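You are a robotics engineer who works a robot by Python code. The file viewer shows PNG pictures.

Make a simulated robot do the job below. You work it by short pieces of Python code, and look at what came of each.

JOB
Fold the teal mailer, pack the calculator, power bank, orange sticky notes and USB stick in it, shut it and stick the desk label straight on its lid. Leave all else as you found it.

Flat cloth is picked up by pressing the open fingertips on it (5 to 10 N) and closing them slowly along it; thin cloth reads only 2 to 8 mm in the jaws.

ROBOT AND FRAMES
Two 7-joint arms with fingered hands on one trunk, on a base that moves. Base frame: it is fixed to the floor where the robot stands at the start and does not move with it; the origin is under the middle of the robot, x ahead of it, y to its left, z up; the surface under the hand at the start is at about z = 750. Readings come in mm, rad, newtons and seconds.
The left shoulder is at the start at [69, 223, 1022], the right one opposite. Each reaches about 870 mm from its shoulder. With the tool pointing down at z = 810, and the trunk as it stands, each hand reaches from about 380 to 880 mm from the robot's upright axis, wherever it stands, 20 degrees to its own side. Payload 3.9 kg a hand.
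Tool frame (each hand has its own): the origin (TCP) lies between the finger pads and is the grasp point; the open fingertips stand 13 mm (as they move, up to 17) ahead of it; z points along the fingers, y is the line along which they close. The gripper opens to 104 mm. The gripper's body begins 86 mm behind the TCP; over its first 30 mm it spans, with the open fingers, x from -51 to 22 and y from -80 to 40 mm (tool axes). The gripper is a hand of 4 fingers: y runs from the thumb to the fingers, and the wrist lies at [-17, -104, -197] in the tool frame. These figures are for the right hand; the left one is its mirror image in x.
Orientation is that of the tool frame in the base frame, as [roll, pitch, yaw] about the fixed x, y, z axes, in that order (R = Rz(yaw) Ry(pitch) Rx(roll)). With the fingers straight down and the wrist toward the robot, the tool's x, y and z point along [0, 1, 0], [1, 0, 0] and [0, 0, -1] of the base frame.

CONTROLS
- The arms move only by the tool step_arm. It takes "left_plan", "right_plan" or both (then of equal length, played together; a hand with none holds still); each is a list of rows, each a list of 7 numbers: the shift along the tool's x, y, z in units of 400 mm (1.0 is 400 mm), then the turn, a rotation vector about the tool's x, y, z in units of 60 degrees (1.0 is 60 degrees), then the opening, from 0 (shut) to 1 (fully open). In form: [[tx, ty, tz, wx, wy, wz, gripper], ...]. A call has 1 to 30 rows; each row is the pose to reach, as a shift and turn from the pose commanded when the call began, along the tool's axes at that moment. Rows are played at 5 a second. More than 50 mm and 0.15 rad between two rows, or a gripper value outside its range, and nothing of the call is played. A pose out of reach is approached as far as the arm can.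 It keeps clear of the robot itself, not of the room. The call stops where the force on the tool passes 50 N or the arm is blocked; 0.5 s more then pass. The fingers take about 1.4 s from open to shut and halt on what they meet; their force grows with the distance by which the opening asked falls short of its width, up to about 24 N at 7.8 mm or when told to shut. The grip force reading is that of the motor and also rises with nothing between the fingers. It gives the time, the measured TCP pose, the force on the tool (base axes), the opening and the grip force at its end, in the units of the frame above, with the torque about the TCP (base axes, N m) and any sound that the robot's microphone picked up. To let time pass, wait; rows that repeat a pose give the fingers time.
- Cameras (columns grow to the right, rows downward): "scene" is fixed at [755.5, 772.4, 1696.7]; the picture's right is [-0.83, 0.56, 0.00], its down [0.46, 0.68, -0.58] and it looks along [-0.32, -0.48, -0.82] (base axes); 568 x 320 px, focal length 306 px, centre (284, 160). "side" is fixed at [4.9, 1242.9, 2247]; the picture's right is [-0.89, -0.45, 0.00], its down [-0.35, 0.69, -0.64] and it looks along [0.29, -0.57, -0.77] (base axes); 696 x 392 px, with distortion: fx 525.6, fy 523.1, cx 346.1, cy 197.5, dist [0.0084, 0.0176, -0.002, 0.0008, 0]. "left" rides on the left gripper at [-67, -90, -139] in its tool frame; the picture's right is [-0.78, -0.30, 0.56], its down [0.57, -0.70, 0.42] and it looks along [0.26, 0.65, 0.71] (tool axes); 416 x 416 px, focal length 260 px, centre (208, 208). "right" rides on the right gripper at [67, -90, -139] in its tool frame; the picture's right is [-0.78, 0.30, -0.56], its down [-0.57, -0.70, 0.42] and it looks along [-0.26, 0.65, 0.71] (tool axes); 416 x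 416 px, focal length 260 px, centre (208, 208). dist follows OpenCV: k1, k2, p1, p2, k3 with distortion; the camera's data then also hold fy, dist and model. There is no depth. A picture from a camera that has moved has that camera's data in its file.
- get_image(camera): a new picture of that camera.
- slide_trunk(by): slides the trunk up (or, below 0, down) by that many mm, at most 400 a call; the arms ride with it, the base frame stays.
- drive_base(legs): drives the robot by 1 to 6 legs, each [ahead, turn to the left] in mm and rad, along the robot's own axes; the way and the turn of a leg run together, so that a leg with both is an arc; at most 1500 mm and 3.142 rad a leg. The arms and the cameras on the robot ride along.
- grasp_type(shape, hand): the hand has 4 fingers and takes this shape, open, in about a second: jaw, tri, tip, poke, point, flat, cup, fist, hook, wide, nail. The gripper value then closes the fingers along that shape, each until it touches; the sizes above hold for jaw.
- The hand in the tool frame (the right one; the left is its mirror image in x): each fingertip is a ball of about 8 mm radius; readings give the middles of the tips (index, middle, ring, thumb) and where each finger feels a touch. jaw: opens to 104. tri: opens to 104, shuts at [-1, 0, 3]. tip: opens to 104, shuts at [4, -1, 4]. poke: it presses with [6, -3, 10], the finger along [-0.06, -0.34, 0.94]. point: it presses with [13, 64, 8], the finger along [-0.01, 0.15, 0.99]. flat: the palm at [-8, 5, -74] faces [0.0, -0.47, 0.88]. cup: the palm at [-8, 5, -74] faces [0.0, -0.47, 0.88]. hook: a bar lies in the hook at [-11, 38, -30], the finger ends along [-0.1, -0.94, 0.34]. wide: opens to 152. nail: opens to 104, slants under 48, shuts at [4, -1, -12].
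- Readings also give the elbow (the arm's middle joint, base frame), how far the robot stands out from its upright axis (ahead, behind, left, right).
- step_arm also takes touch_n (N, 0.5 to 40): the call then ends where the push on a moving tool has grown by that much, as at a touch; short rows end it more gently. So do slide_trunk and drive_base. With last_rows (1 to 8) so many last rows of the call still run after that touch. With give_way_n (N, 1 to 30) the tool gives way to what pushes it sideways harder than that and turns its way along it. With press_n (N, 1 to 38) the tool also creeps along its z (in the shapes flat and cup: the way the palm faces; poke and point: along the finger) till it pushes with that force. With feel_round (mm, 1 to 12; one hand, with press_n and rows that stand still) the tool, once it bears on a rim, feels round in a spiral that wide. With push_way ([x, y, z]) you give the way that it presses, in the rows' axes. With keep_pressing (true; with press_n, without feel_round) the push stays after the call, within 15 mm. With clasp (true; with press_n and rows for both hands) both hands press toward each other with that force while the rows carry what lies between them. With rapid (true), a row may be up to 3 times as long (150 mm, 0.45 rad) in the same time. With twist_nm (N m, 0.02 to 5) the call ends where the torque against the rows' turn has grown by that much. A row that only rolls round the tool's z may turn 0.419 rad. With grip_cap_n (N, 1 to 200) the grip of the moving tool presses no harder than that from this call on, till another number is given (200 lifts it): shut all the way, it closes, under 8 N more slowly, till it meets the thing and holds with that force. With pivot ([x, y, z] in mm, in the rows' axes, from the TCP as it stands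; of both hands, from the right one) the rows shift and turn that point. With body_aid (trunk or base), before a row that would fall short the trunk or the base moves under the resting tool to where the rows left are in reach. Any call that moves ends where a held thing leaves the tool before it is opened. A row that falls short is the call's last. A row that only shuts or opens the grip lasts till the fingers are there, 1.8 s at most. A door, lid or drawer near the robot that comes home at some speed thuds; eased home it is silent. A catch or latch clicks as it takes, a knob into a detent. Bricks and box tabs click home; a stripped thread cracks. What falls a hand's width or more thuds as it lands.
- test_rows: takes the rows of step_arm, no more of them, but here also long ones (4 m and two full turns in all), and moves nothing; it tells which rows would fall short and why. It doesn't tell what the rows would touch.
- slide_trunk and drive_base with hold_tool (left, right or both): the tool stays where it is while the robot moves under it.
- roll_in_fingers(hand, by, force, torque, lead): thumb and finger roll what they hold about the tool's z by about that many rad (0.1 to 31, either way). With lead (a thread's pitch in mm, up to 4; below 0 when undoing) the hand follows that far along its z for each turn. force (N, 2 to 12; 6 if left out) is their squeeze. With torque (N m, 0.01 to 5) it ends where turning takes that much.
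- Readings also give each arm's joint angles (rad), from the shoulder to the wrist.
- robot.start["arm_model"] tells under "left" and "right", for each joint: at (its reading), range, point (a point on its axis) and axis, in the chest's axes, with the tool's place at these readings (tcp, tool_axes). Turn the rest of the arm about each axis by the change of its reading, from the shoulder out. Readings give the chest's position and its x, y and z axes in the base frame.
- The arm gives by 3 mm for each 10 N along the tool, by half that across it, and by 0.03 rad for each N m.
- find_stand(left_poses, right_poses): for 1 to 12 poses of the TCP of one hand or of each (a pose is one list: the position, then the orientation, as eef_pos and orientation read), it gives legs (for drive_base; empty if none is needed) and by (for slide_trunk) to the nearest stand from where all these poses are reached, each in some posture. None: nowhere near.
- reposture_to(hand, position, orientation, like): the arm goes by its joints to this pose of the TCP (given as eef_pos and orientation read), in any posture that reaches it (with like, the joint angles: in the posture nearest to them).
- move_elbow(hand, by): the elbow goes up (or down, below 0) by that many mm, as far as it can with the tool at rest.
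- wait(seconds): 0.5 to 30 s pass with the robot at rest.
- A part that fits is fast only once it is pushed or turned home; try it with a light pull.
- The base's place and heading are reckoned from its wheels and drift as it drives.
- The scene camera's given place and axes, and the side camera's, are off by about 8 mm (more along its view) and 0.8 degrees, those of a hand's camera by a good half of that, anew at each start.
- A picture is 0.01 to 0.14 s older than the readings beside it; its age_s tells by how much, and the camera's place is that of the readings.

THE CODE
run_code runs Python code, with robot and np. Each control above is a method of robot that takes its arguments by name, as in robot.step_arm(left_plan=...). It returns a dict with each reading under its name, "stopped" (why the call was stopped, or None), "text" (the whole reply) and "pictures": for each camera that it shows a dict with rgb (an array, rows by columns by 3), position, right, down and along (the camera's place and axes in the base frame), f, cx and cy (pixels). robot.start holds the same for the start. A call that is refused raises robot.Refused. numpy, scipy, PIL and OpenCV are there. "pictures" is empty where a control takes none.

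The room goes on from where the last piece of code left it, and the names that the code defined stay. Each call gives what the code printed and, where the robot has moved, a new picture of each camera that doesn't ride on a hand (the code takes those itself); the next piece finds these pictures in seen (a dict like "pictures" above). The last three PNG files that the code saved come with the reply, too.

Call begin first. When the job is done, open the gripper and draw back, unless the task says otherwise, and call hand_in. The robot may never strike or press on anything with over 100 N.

Request:
begin()

```text
The code runs in /workdir/runs/start0.
t: 0.0
left_eef_pos: [440.6, 416.4, 985.1]
left_orientation: [-3.142, -0.002, 1.57]
left_wrist_force: [-0.2, 0.2, -1.1]
left_ft_torque: [-0.03, -0.02, -0.04]
left_grip_width: 103.7
left_gripper_force: 0.1
left_shape: jaw
left_fingertips: [[-11.7, 58.9, 3.3], [11.2, 59.9, 3.2], [35.2, 60.2, -0.7], [-0.2, -60.5, 1.0]]
left_joint angles: [-0.037, 1.229, 0.675, 2.271, 1.353, -1.71, 0.459]
left_elbow: [85.2, 502.2, 940.0]
right_eef_pos: [504.0, -11.1, 982.9]
right_orientation: [-3.142, 0.0, 1.571]
right_wrist_force: [-0.4, 0.4, -0.4]
right_ft_torque: [-0.04, -0.01, -0.01]
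right_grip_width: 103.6
right_gripper_force: 0.0
right_shape: jaw
right_fingertips: [[11.8, 58.2, 3.5], [-10.9, 58.9, 3.9], [-34.8, 59.6, -0.3], [0.0, -60.3, 1.1]]
right_joint angles: [1.459, 0.859, -0.806, 1.854, -2.009, 1.768, -1.995]
right_elbow: [349.3, -351.6, 1068.5]
trunk travel left (down, up): [-475.0, 465.0]
robot x, y, heading: [2.4, -0.4, -0.001]
stands out: [582.0, 235.0, 575.0, 421.0]
chest position: [-0.0, -1.2, 1022.7]
chest axes: [[1.0, 0.0, -0.0001], [0.0, 1.0, -0.0001], [0.0001, 0.0001, 1.0]]
at 0 s; pictures: scene, side
```

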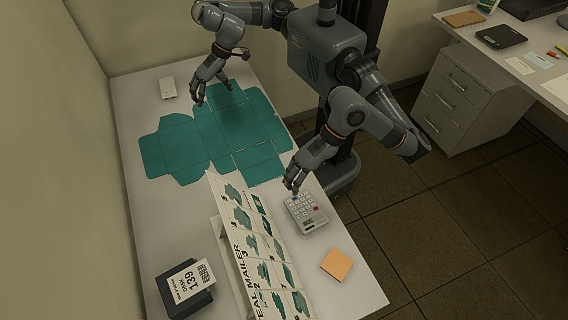

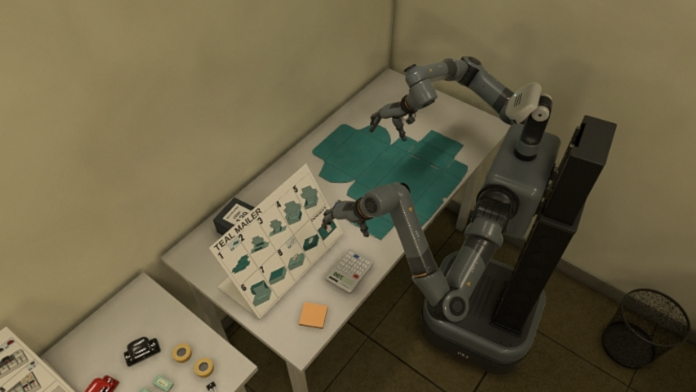

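```python
from PIL import Image
import cv2, json
print(robot.start.keys())
print(robot.start['arm_model'])
def save(name,rgb,s=2):
    im=Image.fromarray(rgb); im=im.resize((int(im.width*s),int(im.height*s)),Image.LANCZOS); im.save(name)
pl=robot.get_image(camera='left'); pr=robot.get_image(camera='right')
print(pl.keys()); print(pl['text'])
print({k:v for k,v in pl['pictures']['left'].items() if k!='rgb'})
save('l.png',pl['pictures']['left']['rgb']); save('r.png',pr['pictures']['right']['rgb'])
save('s.png',robot.start['pictures']['scene']['rgb'],3)
```

```text
dict_keys(['stopped', 'text', 't', 'left_eef_pos', 'left_orientation', 'left_wrist_force', 'left_ft_torque', 'left_grip_width', 'left_gripper_force', 'left_shape', 'left_fingertips', 'left_joint angles', 'left_elbow', 'right_eef_pos', 'right_orientation', 'right_wrist_force', 'right_ft_torque', 'right_grip_width', 'right_gripper_force', 'right_shape', 'right_fingertips', 'right_joint angles', 'right_elbow', 'trunk travel left (down, up)', 'robot x, y, heading', 'stands out', 'chest position', 'chest axes', 'pictures', 'arm_model'])
{'left': {'at': [-0.03665, 1.22871, 0.67597, 2.26998, 1.35193, -1.71077, 0.45937], 'range': [[-1.15192, 2.96706], [-0.40143, 2.56563], [-2.56563, 2.56563], [0.03491, 2.51327], [-2.86234, 2.86234], [-2.00713, 2.00713], [-3.00197, 3.00197]], 'point': [[69.9, 153.4, 0.1], [69.1, 222.9, 0.1], [67.2, 304.6, -28.9], [86.5, 501.8, -80.0], [169.5, 479.6, -6.5], [336.1, 433.0, 159.6], [369.2, 433.0, 115.7]], 'axis': [[0.0, -0.9553, -0.2956], [0.9993, 0.0108, -0.0349], [0.0219, -0.942, 0.335], [0.6024, -0.255, -0.7563], [-0.6248, 0.4391, -0.6457], [-0.3541, -0.8963, -0.2669], [-0.6019, 0.0, 0.7986]], 'slides': [False, False, False, False, False, False, False], 'tcp': [440.5, 416.2, -36.9], 'tool_axes':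 [[0.0001, 1.0, 0.0001], [1.0, -0.0001, 0.0001], [0.0001, 0.0001, -1.0]]}, 'right': {'at': [1.45892, 0.8587, -0.80669, 1.85337, -2.00835, 1.76784, -1.99509], 'range': [[-1.15192, 2.96706], [-0.40143, 2.56563], [-2.56563, 2.56563], [0.03491, 2.51327], [-2.86234, 2.86234], [-2.00713, 2.00713], [-3.00197, 3.00197]], 'point': [[69.9, -153.7, 0.1], [90.3, -217.8, 17.5], [163.4, -264.1, 23.2], [347.5, -349.2, 49.6], [397.8, -260.6, 98.7], [400.3, -28.2, 157.5], [433.4, -28.1, 113.6]], 'axis': [[0.0, -0.9554, 0.2954], [-0.1115, -0.2936, -0.9494], [0.8426, -0.5344, 0.0663], [-0.284, -0.3364, 0.8979], [0.2045, 0.8936, 0.3995], [-0.7282, 0.4116, -0.5481], [0.6015, 0.0004, -0.7989]], 'slides': [False, False, False, False, False, False, False], 'tcp': [504.7, -11.3, -39.0], 'tool_axes': [[-0.0002, 1.0, 0.0003], [1.0, 0.0002, -0.0004], [-0.0004, 0.0003, -1.0]]}}
dict_keys(['stopped', 'text', 'taken', 'pictures'])
taken
{'position': array([ 350.9,  348.8, 1124.5]), 'right': array([-0.297 , -0.7762, -0.5562]), 'down': array([-0.7021,  0.5722, -0.4238]), 'along': array([ 0.6472,  0.2646, -0.7149]), 'f': 260.4, 'cx': 208.0, 'cy': 208.0, 'age_s': 0.074}
at 0 s; pictures: l.png, r.png, s.png
```

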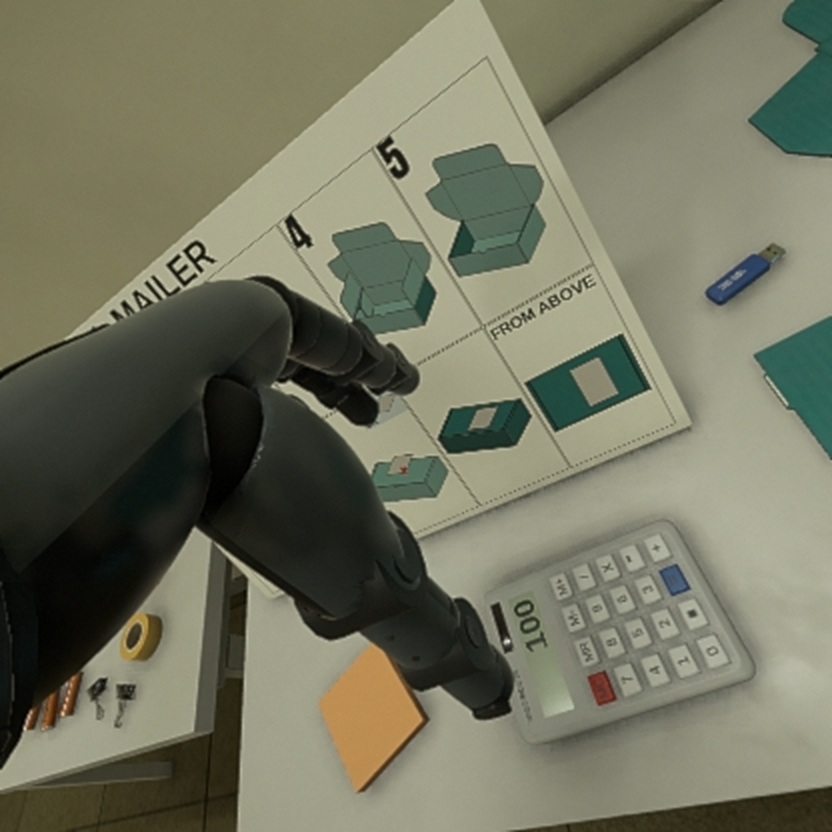

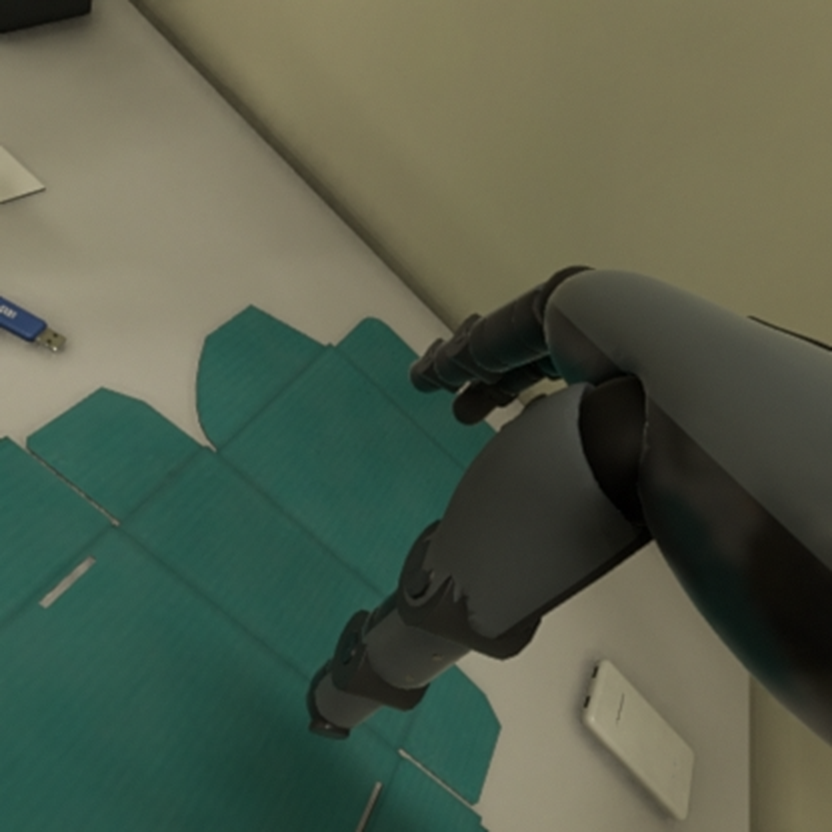

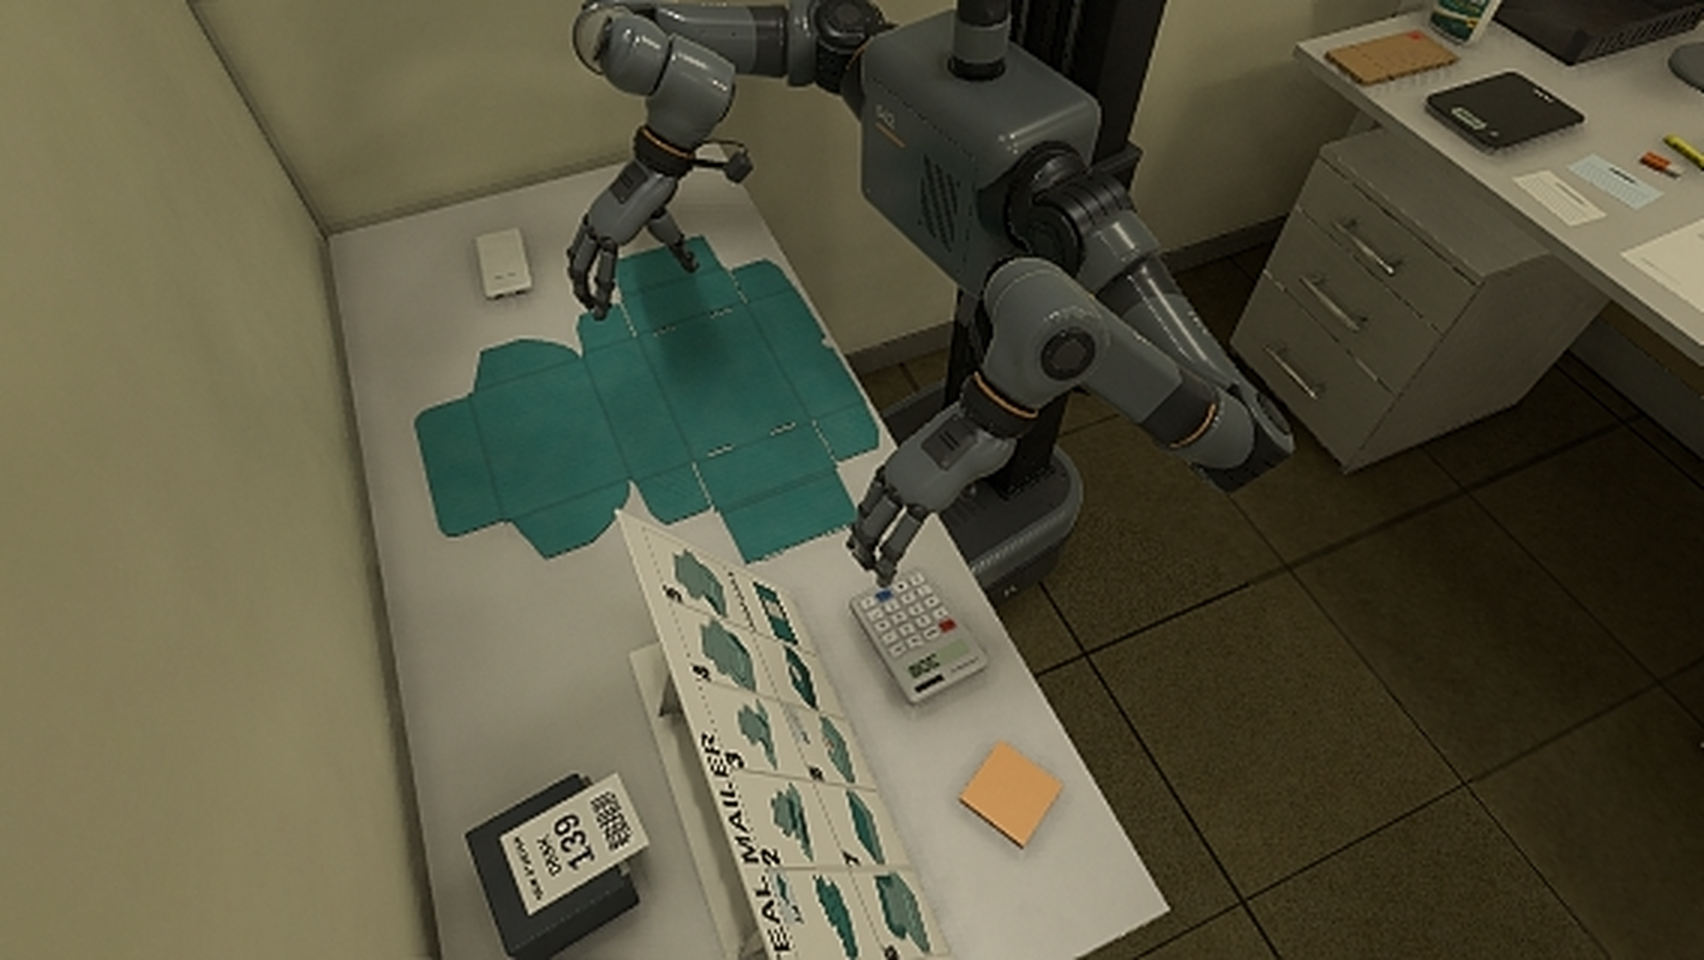

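```python
from scipy.spatial.transform import Rotation as Rot, Slerp
np.set_printoptions(precision=1,suppress=True,linewidth=160)
S={'last':robot.start}
def upd(r):
    if 'left_eef_pos' in r: S['last']=r
    return r
def pose(h,r=None):
    r=r or S['last']
    return np.array(r[h+'_eef_pos'],float), Rot.from_euler('xyz',r[h+'_orientation']).as_matrix()
def eul(R): return Rot.from_matrix(R).as_euler('xyz').tolist()
def proj(c,P):
    P=np.atleast_2d(np.array(P,float)); d=P-np.array(c['position'])
    x=d@np.array(c['right']);y=d@np.array(c['down']);z=d@np.array(c['along'])
    x=x/z;y=y/z
    if 'dist' in c:
        k1,k2,p1,p2,k3=c['dist']; r2=x*x+y*y; k=1+k1*r2+k2*r2**2+k3*r2**3
        x,y=x*k+2*p1*x*y+p2*(r2+2*x*x), y*k+p1*(r2+2*y*y)+2*p2*x*y
    return np.stack([c['cx']+c['f']*x,c['cy']+c.get('fy',c['f'])*y],-1)
def ray(c,u,v):
    x=(u-c['cx'])/c['f'];y=(v-c['cy'])/c.get('fy',c['f'])
    if 'dist' in c:
        x,y=cv2.undistortPoints(np.array([[[x,y]]],float),np.eye(3),np.array(c['dist'],float))[0,0]
    d=np.array(c['along'])+x*np.array(c['right'])+y*np.array(c['down'])
    return np.array(c['position'],float),d/np.linalg.norm(d)
def onz(c,u,v,z=750):
    o,d=ray(c,u,v); return o+d*(z-o[2])/d[2]
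def tri(obs):
    A=np.zeros((3,3));b=np.zeros(3)
    rs=[ray(*o) for o in obs]
    for o,d in rs:
        M=np.eye(3)-np.outer(d,d);A+=M;b+=M@o
    p=np.linalg.solve(A,b)
    return p,[float(np.linalg.norm(np.cross(p-o,d))) for o,d in rs]
def topview(c,x0,x1,y0,y1,z=750,s=1.5,grid=50,name=None):
    # picture up = +x, picture right = -y
    H=int((x1-x0)*s);W=int((y1-y0)*s)
    X=x1-(np.arange(H)+.5)/s;Y=y1-(np.arange(W)+.5)/s
    XX,YY=np.meshgrid(X,Y,indexing='ij')
    P=np.stack([XX,YY,np.full_like(XX,z)],-1).reshape(-1,3)
    uv=proj(c,P).reshape(H,W,2).astype(np.float32)-0.5
    bad=((P-np.array(c['position']))@np.array(c['along'])<10).reshape(H,W)
    uv[bad]=-10
    im=cv2.remap(np.ascontiguousarray(c['rgb']),uv[...,0],uv[...,1],cv2.INTER_CUBIC)
    if grid:
        ov=im.copy()
        for x in range(int(np.ceil(x0/grid))*grid,int(x1)+1,grid):
            r=int((x1-x)*s);cv2.line(ov,(0,r),(W,r),(255,255,0),1)
        for y in range(int(np.ceil(y0/grid))*grid,int(y1)+1,grid):
            q=int((y1-y)*s);cv2.line(ov,(q,0),(q,H),(255,255,0),1)
        im=cv2.addWeighted(ov,.25,im,.75,0)
        for x in range(int(np.ceil(x0/grid))*grid,int(x1)+1,grid):
            cv2.putText(im,str(x),(2,int((x1-x)*s)-2),0,.4,(255,60,60),1)
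        for y in range(int(np.ceil(y0/grid))*grid,int(y1)+1,grid):
            cv2.putText(im,str(y),(int((y1-y)*s)+2,12),0,.4,(255,60,60),1)
    if name: Image.fromarray(im).save(name)
    return im
def cam(n): return robot.get_image(camera=n)['pictures'][n]
c=robot.start['pictures']['scene']
topview(c,150,950,-550,900,s=1.1,name='t1.png')
topview(robot.start['pictures']['side'],150,950,-550,900,s=1.1,name='t2.png')
topview(pr['pictures']['right'],150,950,-550,900,s=1.1,name='t3.png')
```

```text
at 0 s; pictures: t1.png, t2.png, t3.png
```

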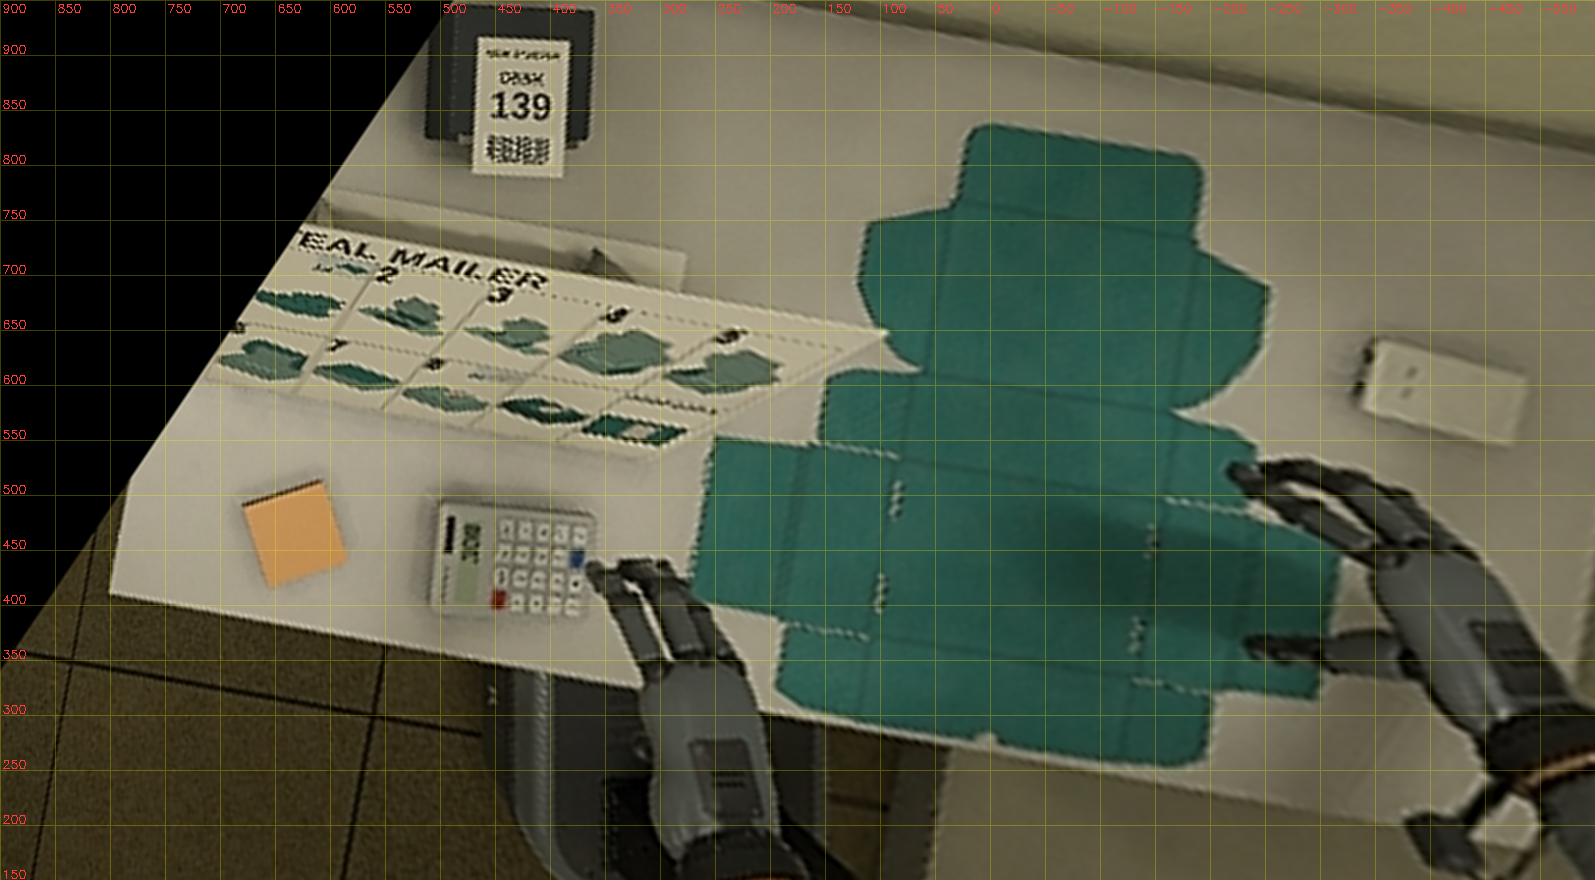

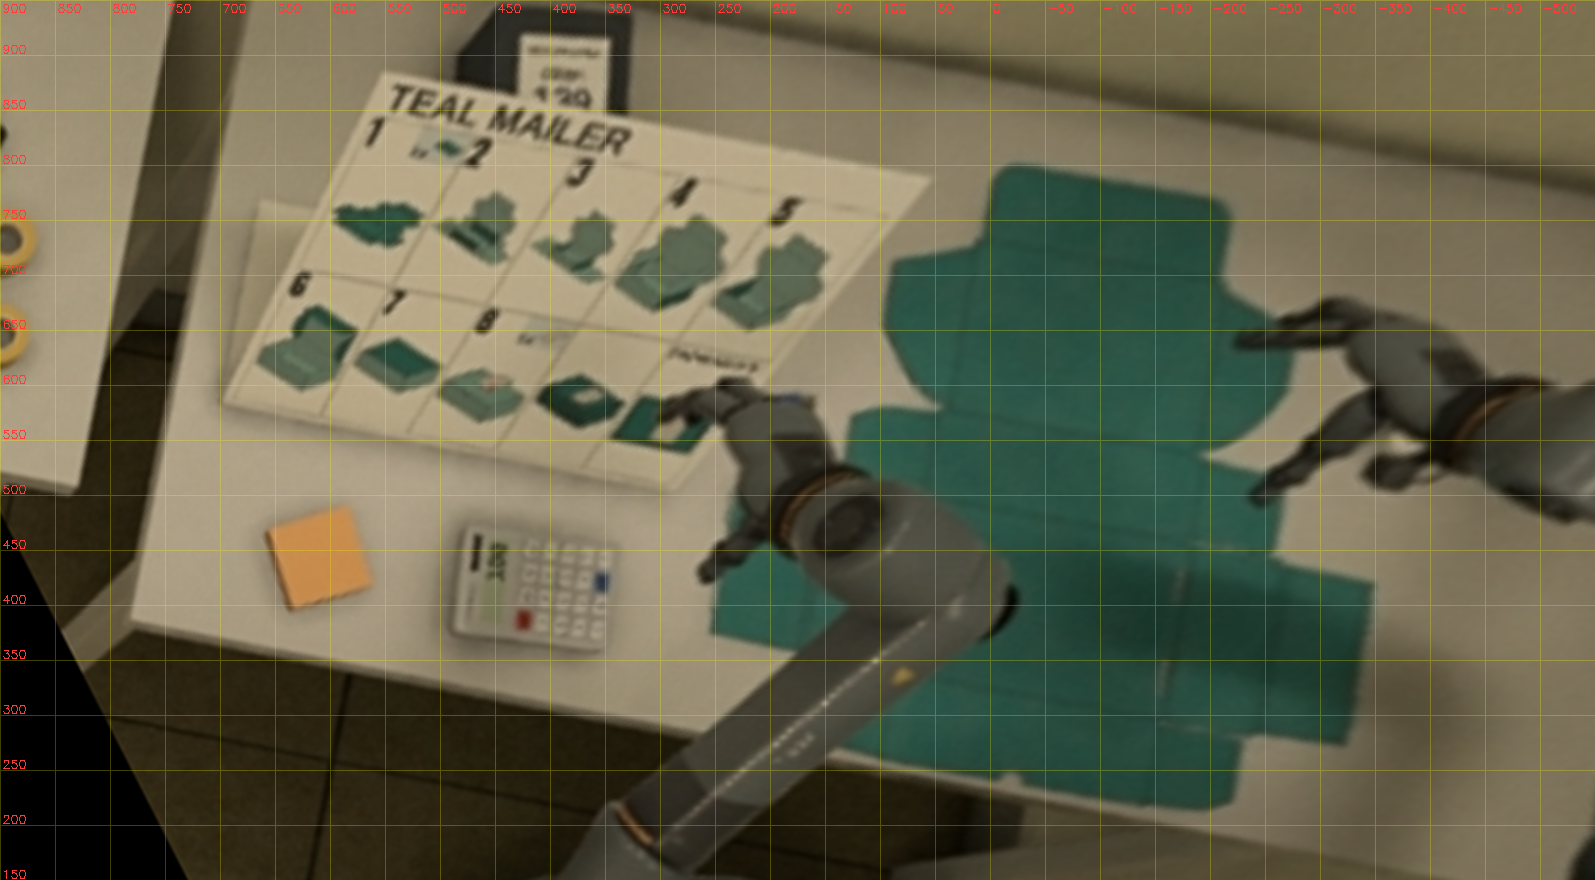

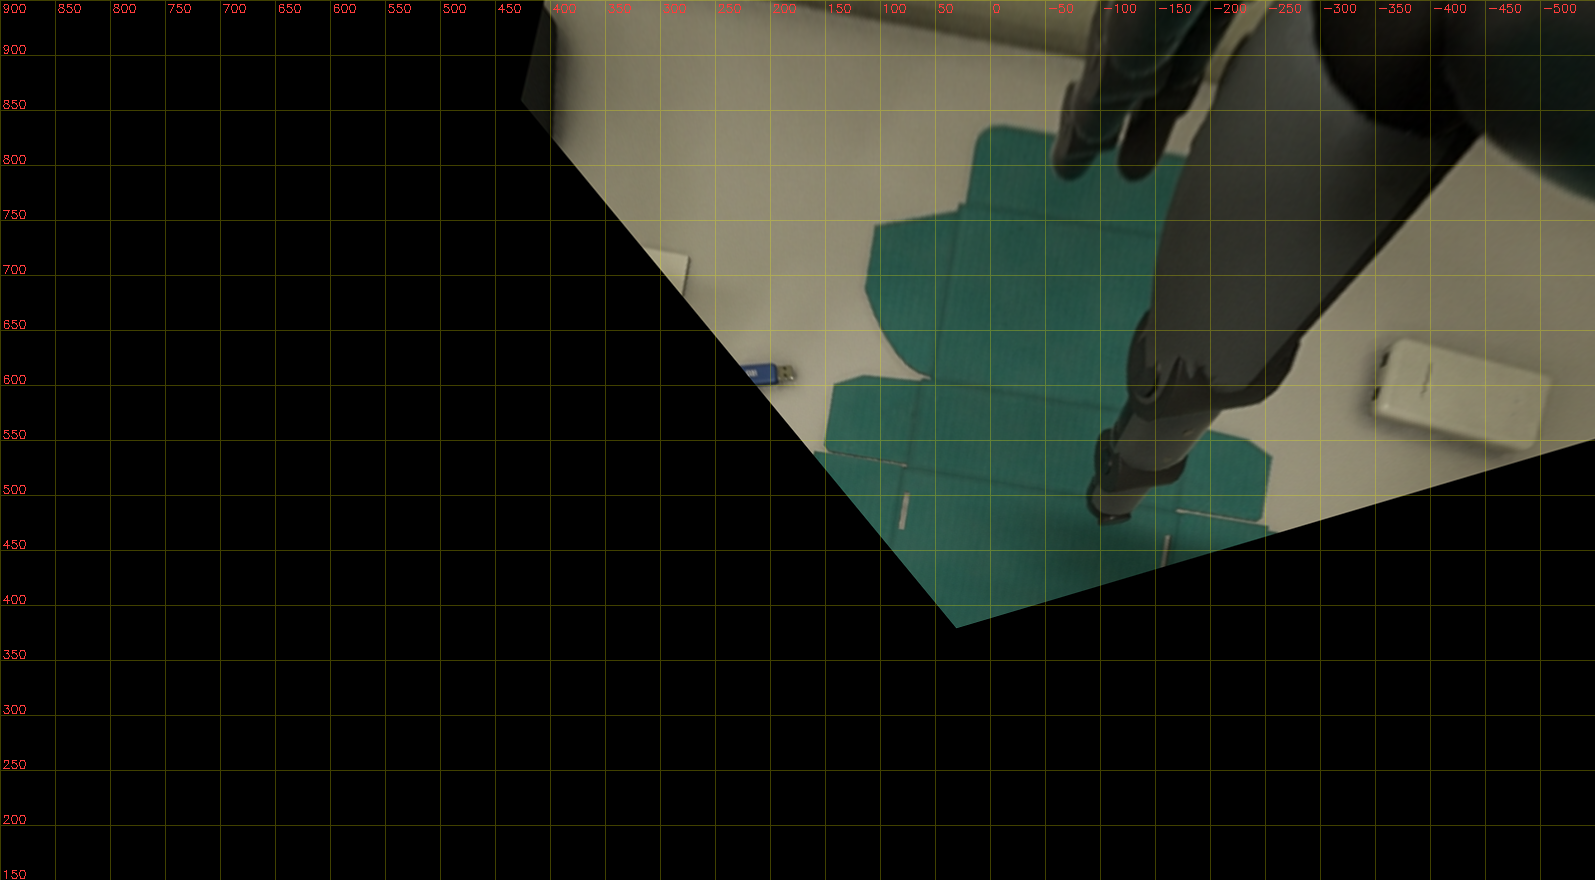

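```python
CMD={h:pose(h,robot.start) for h in('left','right')}
G={'left':1.0,'right':1.0}
def sync(h=None):
    for k in ([h] if h else ['left','right']): CMD[k]=pose(k)
def rowof(p0,R0,p,R,g):
    return list(R0.T@(np.array(p)-p0)/400)+list(Rot.from_matrix(R0.T@R).as_rotvec()/np.radians(60))+[float(np.clip(g,0,1))]
def interp(p0,R0,p1,R1,n):
    rv=Rot.from_matrix(R0.T@R1).as_rotvec()
    return [(p0+(p1-p0)*k/n,R0@Rot.from_rotvec(rv*k/n).as_matrix()) for k in range(1,n+1)]
def nsteps(p0,R0,p1,R1,v,w):
    return max(1,int(np.ceil(np.linalg.norm(p1-p0)/v-1e-6)),int(np.ceil(Rot.from_matrix(R0.T@R1).magnitude()/w-1e-6)))
def rep(r,hs=('left','right')):
    for h in hs:
        print(h[0].upper(),'p',np.array(r[h+'_eef_pos']),'F',np.array(r[h+'_wrist_force']),'w',r[h+'_grip_width'],'gf',r[h+'_gripper_force'],end=' | ')
    ex={k:v for k,v in r.items() if k not in robot.start and k!='pictures'}
    print('stop:',r['stopped'],ex if ex else '')
def play(paths,quiet=False,**kw):
    # paths: hand -> list of (p,R,g)
    n=max(len(v) for v in paths.values())
    paths={h:v+[v[-1]]*(n-len(v)) for h,v in paths.items()}
    for i in range(0,n,30):
        a={h+'_plan':[rowof(*CMD[h],*q) for q in v[i:i+30]] for h,v in paths.items()}
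        r=upd(robot.step_arm(**a,**kw))
        for h,v in paths.items():
            q=v[i:i+30][-1]; G[h]=q[2]
            if r['stopped'] or 'press_n' in kw or 'give_way_n' in kw: sync(h)
            else:
                CMD[h]=(np.array(q[0],float),q[1])
                e=np.linalg.norm(pose(h)[0]-q[0])
                if e>6: print('!!',h,'off by',pose(h)[0]-q[0], 'ang',Rot.from_matrix(pose(h)[1].T@q[1]).magnitude())
        if r['stopped']: break
    if not quiet or r['stopped']: rep(r,tuple(paths))
    return r
def path(h,wps,v=30,w=.12):
    p0,R0=CMD[h];g0=G[h];out=[]
    for wp in wps:
        wp=tuple(wp)+(None,)*(3-len(wp))
        p1=p0 if wp[0] is None else np.array(wp[0],float);R1=R0 if wp[1] is None else wp[1];g1=g0 if wp[2] is None else wp[2]
        n=nsteps(p0,R0,p1,R1,v,w)
        out+=[(p,R,g0+(g1-g0)*(k+1)/n) for k,(p,R) in enumerate(interp(p0,R0,p1,R1,n))]
        p0,R0,g0=p1,R1,g1
    return out
def mv(h,p=None,R=None,g=None,v=30,w=.12,**kw): return play({h:path(h,[(p,R,g)],v,w)},**kw)
def test(h,wps):
    rows=[rowof(*CMD[h],q[0],q[1],G[h]) for q in wps]
    return robot.test_rows(**{h+'_plan':rows})['text']
def shape(h,s):
    r=upd(robot.grasp_type(shape=s,hand=h));G[h]=1.0;return r
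def Rx(a):return Rot.from_euler('x',a,degrees=True).as_matrix()
def Ry(a):return Rot.from_euler('y',a,degrees=True).as_matrix()
def Rz(a):return Rot.from_euler('z',a,degrees=True).as_matrix()
RD=np.array([[0,1,0],[1,0,0],[0,0,-1.]])
CAMT={}
for h,pp in(('left',pl),('right',pr)):
    c=pp['pictures'][h];p,R=pose(h,robot.start)
    CAMT[h]=(R.T@(c['position']-p),R.T@np.stack([c['right'],c['down'],c['along']],1))
print(CAMT)
r=shape('left','fist'); print(r['text'])
c=cam('left');save('l.png',c['rgb'])
```

```text
{'left': (array([ -67.4,  -89.6, -139.6]), array([[-0.8,  0.6,  0.3],
       [-0.3, -0.7,  0.6],
       [ 0.6,  0.4,  0.7]])), 'right': (array([  67. ,  -88.1, -140.5]), array([[-0.8, -0.6, -0.3],
       [ 0.3, -0.7,  0.6],
       [-0.6,  0.4,  0.7]]))}
t: 1.6
left_eef_pos: [440.5, 416.4, 985.1]
left_orientation: [-3.142, -0.002, 1.57]
left_wrist_force: [-0.1, -1.1, 0.4]
left_ft_torque: [-0.01, 0.0, 0.0]
left_grip_width: 0.0
left_gripper_force: 0.1
left_shape: fist
left_fingertips: [[-8.1, -5.4, -50.4], [11.2, -7.5, -54.7], [30.4, -10.4, -57.9], [-23.7, 19.6, -19.1]]
left_joint angles: [-0.037, 1.229, 0.675, 2.271, 1.353, -1.71, 0.459]
left_elbow: [85.2, 502.2, 940.0]
right_eef_pos: [503.9, -11.1, 983.0]
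right_orientation: [-3.142, 0.0, 1.571]
right_wrist_force: [-0.3, -0.3, 0.6]
right_ft_torque: [0.0, 0.02, 0.02]
right_grip_width: 103.6
right_gripper_force: 0.0
right_shape: jaw
right_fingertips: [[11.8, 58.2, 3.5], [-10.9, 58.9, 3.9], [-34.8, 59.6, -0.3], [0.0, -60.3, 1.1]]
right_joint angles: [1.459, 0.859, -0.806, 1.854, -2.009, 1.768, -1.995]
right_elbow: [349.3, -351.6, 1068.5]
trunk travel left (down, up): [-475.0, 465.0]
robot x, y, heading: [2.4, -0.4, -0.001]
stands out: [582.0, 235.0, 575.0, 421.0]
chest position: [-0.1, -1.2, 1022.7]
chest axes: [[1.0, 0.0, -0.0001], [0.0, 1.0, -0.0001], [0.0001, 0.0001, 1.0]]
at 2 s; pictures: scene, side, l.png
```

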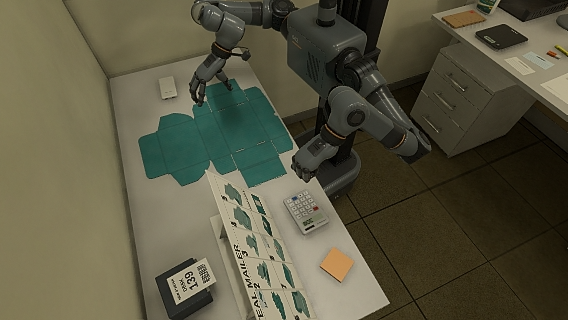

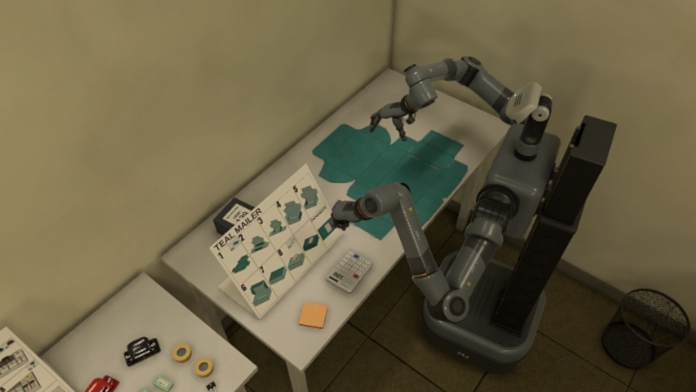

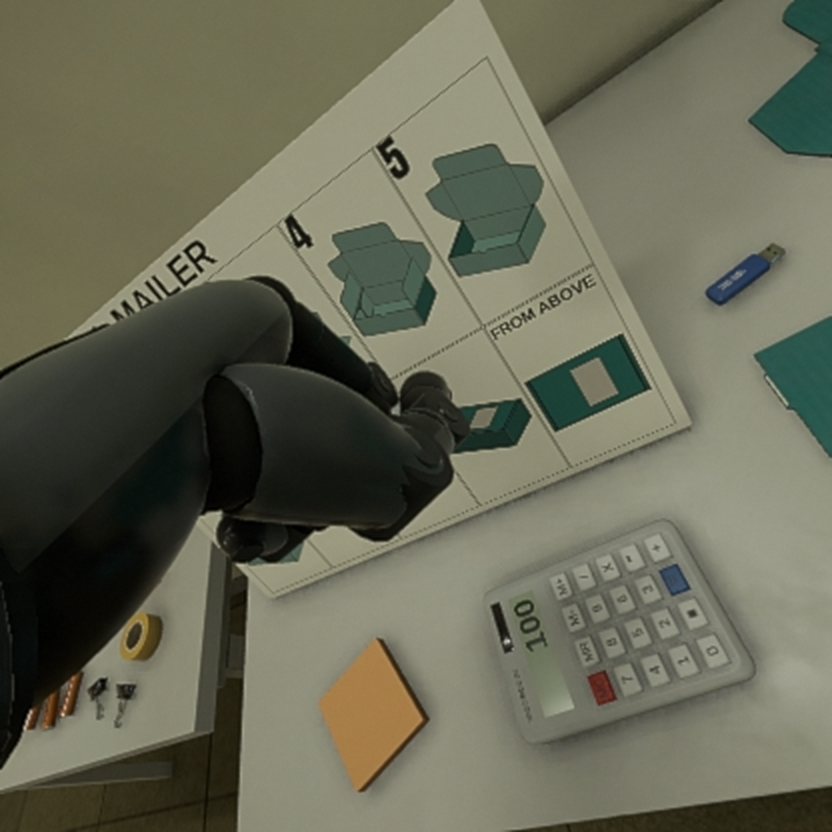

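```python
sc=seen['scene'];sd=seen['side']
br=onz(c,345,213.5); bl=onz(c,137,300)
print(br,bl, tri([(c,236,-2),(sc,206.5,170),(sd,305,163)]))
mv('left',[410,560,1000],Rz(25)@RD)
c1=cam('left');save('l.png',c1['rgb'],2.5)
```

```text
[526.4 300.4 750. ] [603.2 705.5 750. ] (array([ 665.9,  269.4, 1006.4]), [5.077432827246465, 11.073936589307705, 14.347802949604278])
L p [ 408.9  561.  1001.3] F [-0.6  0.4 -0.4] w 0.0 gf 0.0 | stop: None {"left joints allow a turn about the tool's z of": [1.745, -1.222]}
at 3 s; pictures: scene, side, l.png
```

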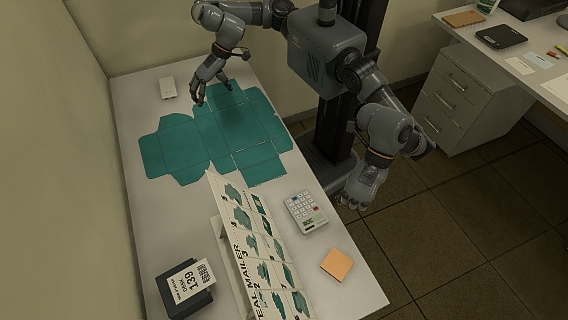

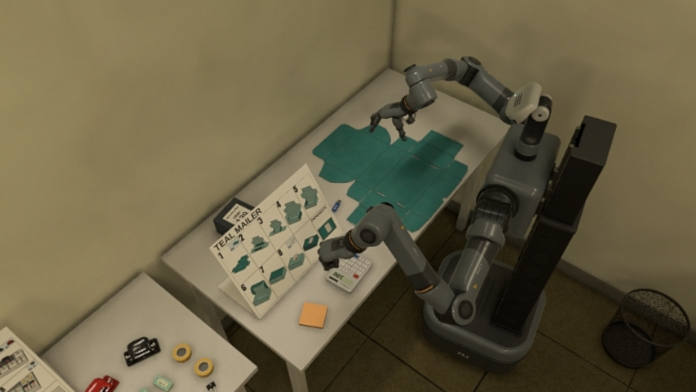

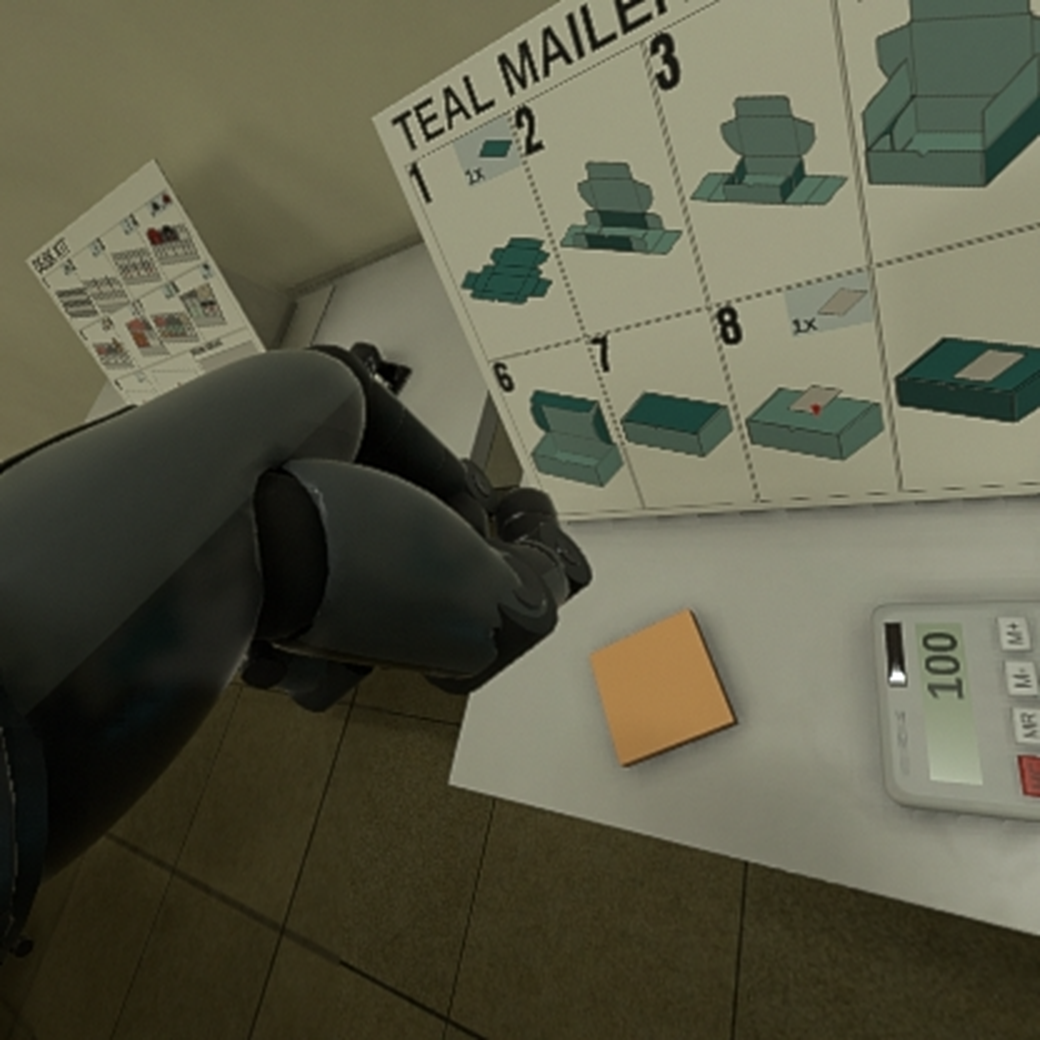

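```python
def planeview(c,O,U,V,w,h,s=3,name=None):
    a=(np.arange(int(w*s))+.5)/s;b=(np.arange(int(h*s))+.5)/s
    B,A=np.meshgrid(b,a,indexing='ij')
    P=O+A[...,None]*U+B[...,None]*V
    uv=proj(c,P.reshape(-1,3)).reshape(A.shape+(2,)).astype(np.float32)-.5
    im=cv2.remap(np.ascontiguousarray(c['rgb']),uv[...,0],uv[...,1],cv2.INTER_CUBIC)
    if name: Image.fromarray(im).save(name)
    return im
U=(br-bl)/np.linalg.norm(br-bl); tr=np.array([655,275,1003.]); V=br-tr; V-=U*(V@U); Hh=np.linalg.norm(V);V/=Hh
O=bl-V*Hh
planeview(c1,O,U,V,420,Hh,3.5,'a.png');planeview(c,O,U,V,420,Hh,3.5,'b.png');
```

```text
at 3 s; pictures: a.png, b.png
```

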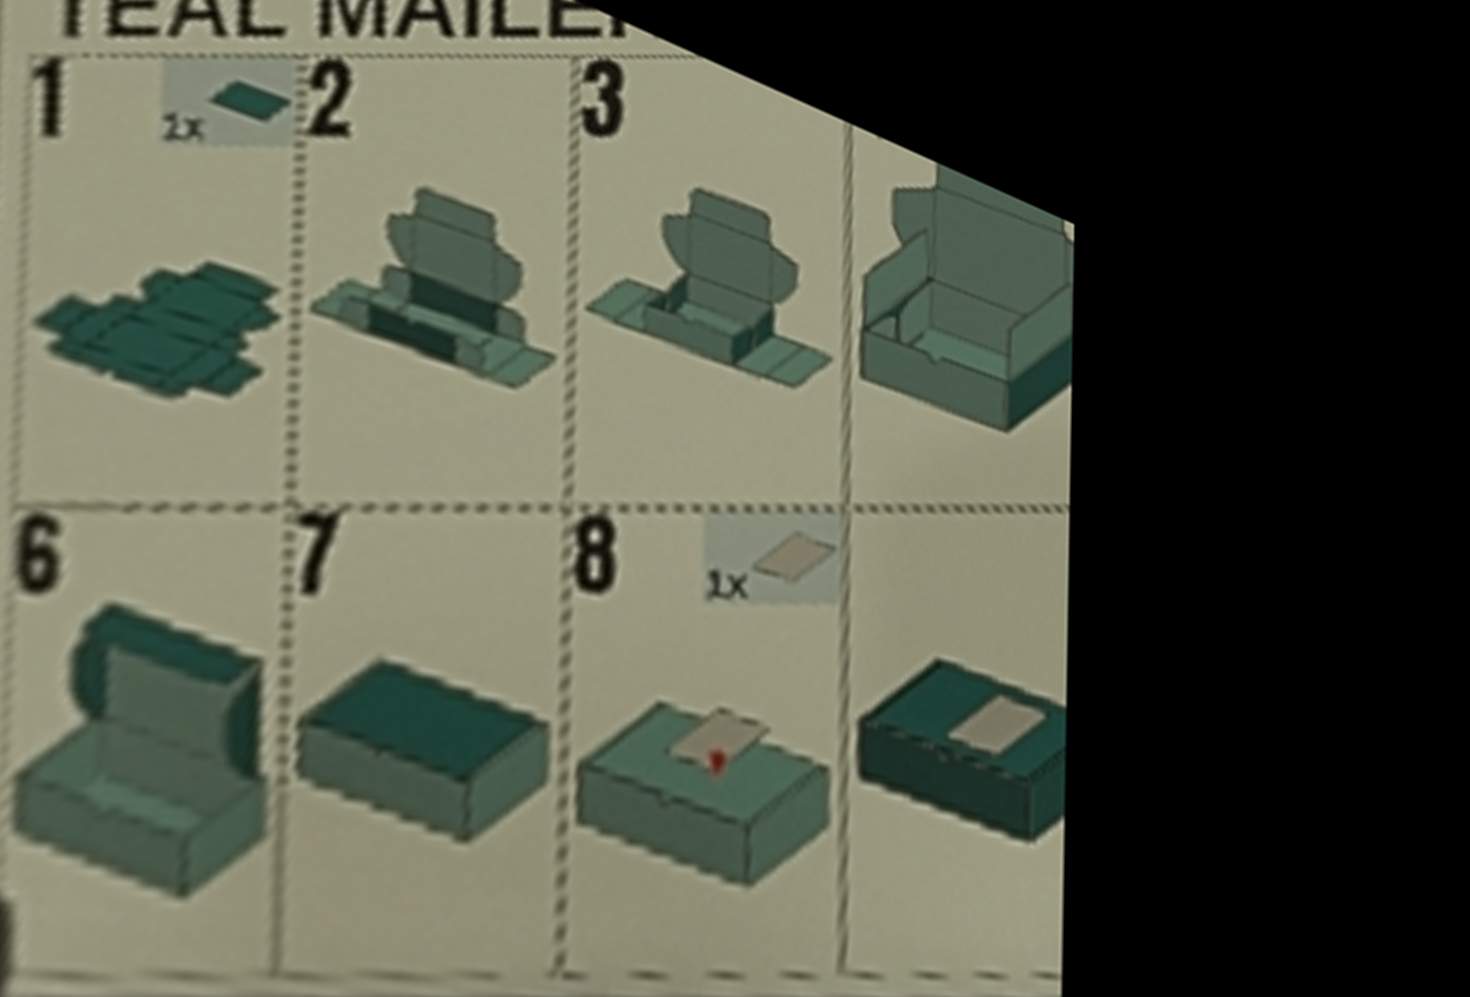

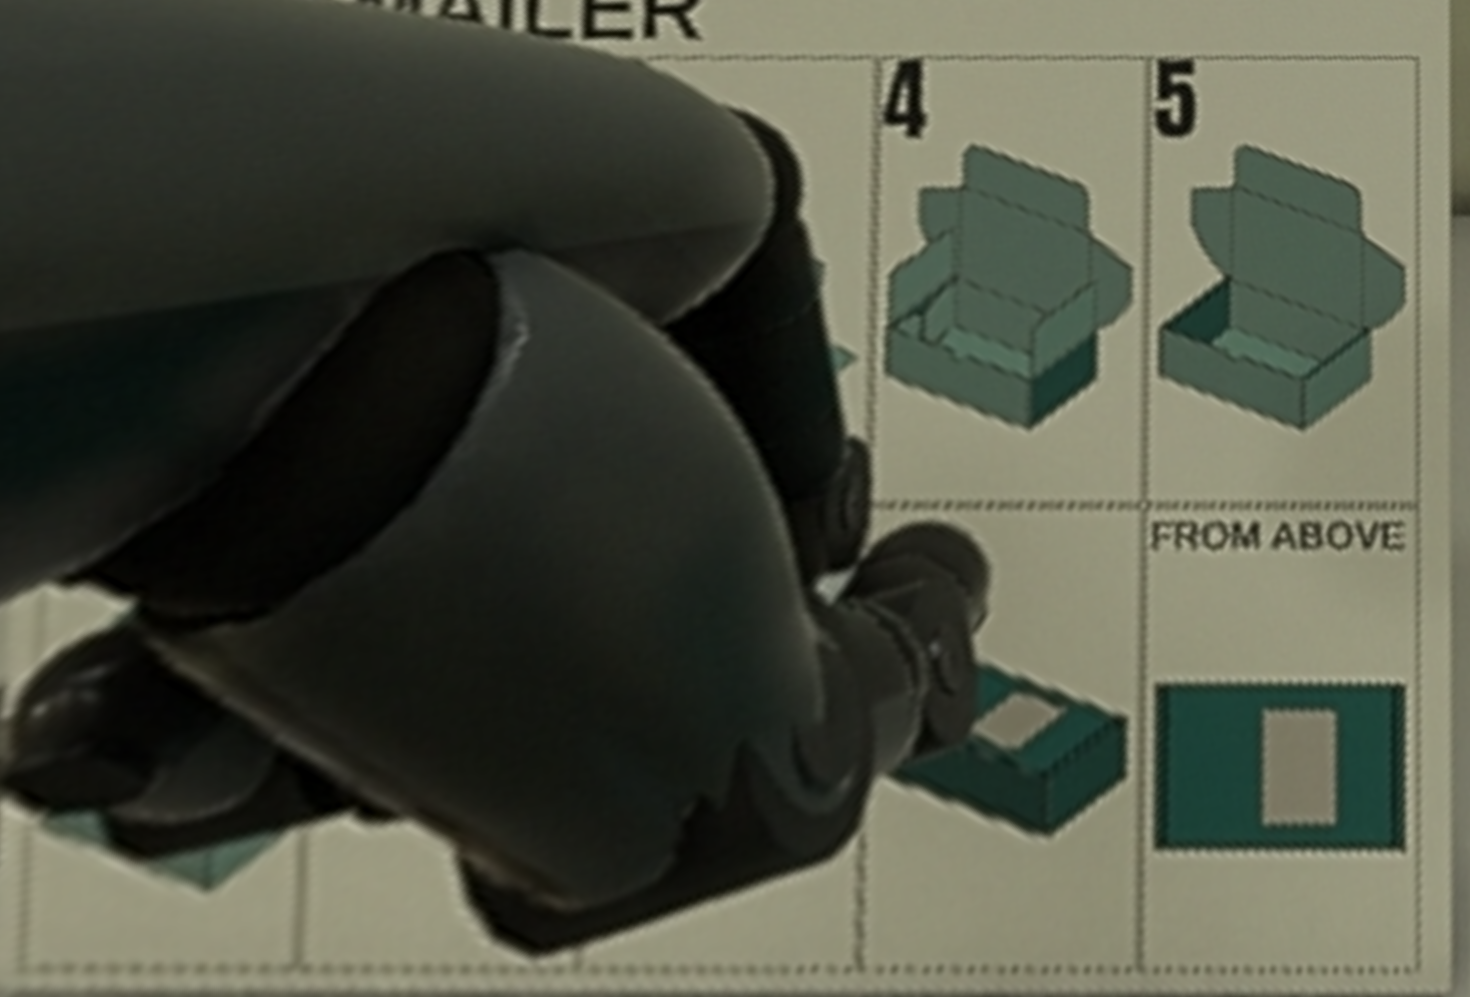

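```python
sc=seen['scene'];sd=seen['side']
print('table corner wall',onz(sc,110,79),onz(sd,391,67))
print('table near right',onz(sc,241,49),onz(sd,520,125))
print('bin',onz(sd,640,345,0),onz(sd,655,325,300))
print('wall floor',onz(sd,560,265,0),onz(sd,690,335,0),onz(sc,290,128,0),onz(sc,420,82,0))
print('drawer',onz(sc,411,115,0),onz(sc,449,157,0), 'desk',onz(sc,432,16,750),onz(sc,567,110,750))
topview(sd,-900,900,-1100,1000,z=0,s=.5,grid=100,name='a.png')
topview(sc,-1200,900,-1100,1000,z=0,s=.5,grid=100,name='b.png');
```

```text
table corner wall [ 793.7 -616.5  750. ] [ 743.9 -664.4  750. ]
table near right [ 175.8 -475.9  750. ] [ 103.1 -543.7  750. ]
bin [-712.6 -245.3    0. ] [-657.7 -162.4  300. ]
wall floor [-302.1 -510.1    0. ] [-904.  -398.3    0. ] [-112.  -432.8    0. ] [-1288.4  -244.3     0. ]
drawer [-944.4  -27.2    0. ] [-862.5  390.1    0. ] desk [-871.8 -138.9  750. ] [-767.8  679.4  750. ]
at 3 s; pictures: a.png, b.png
```

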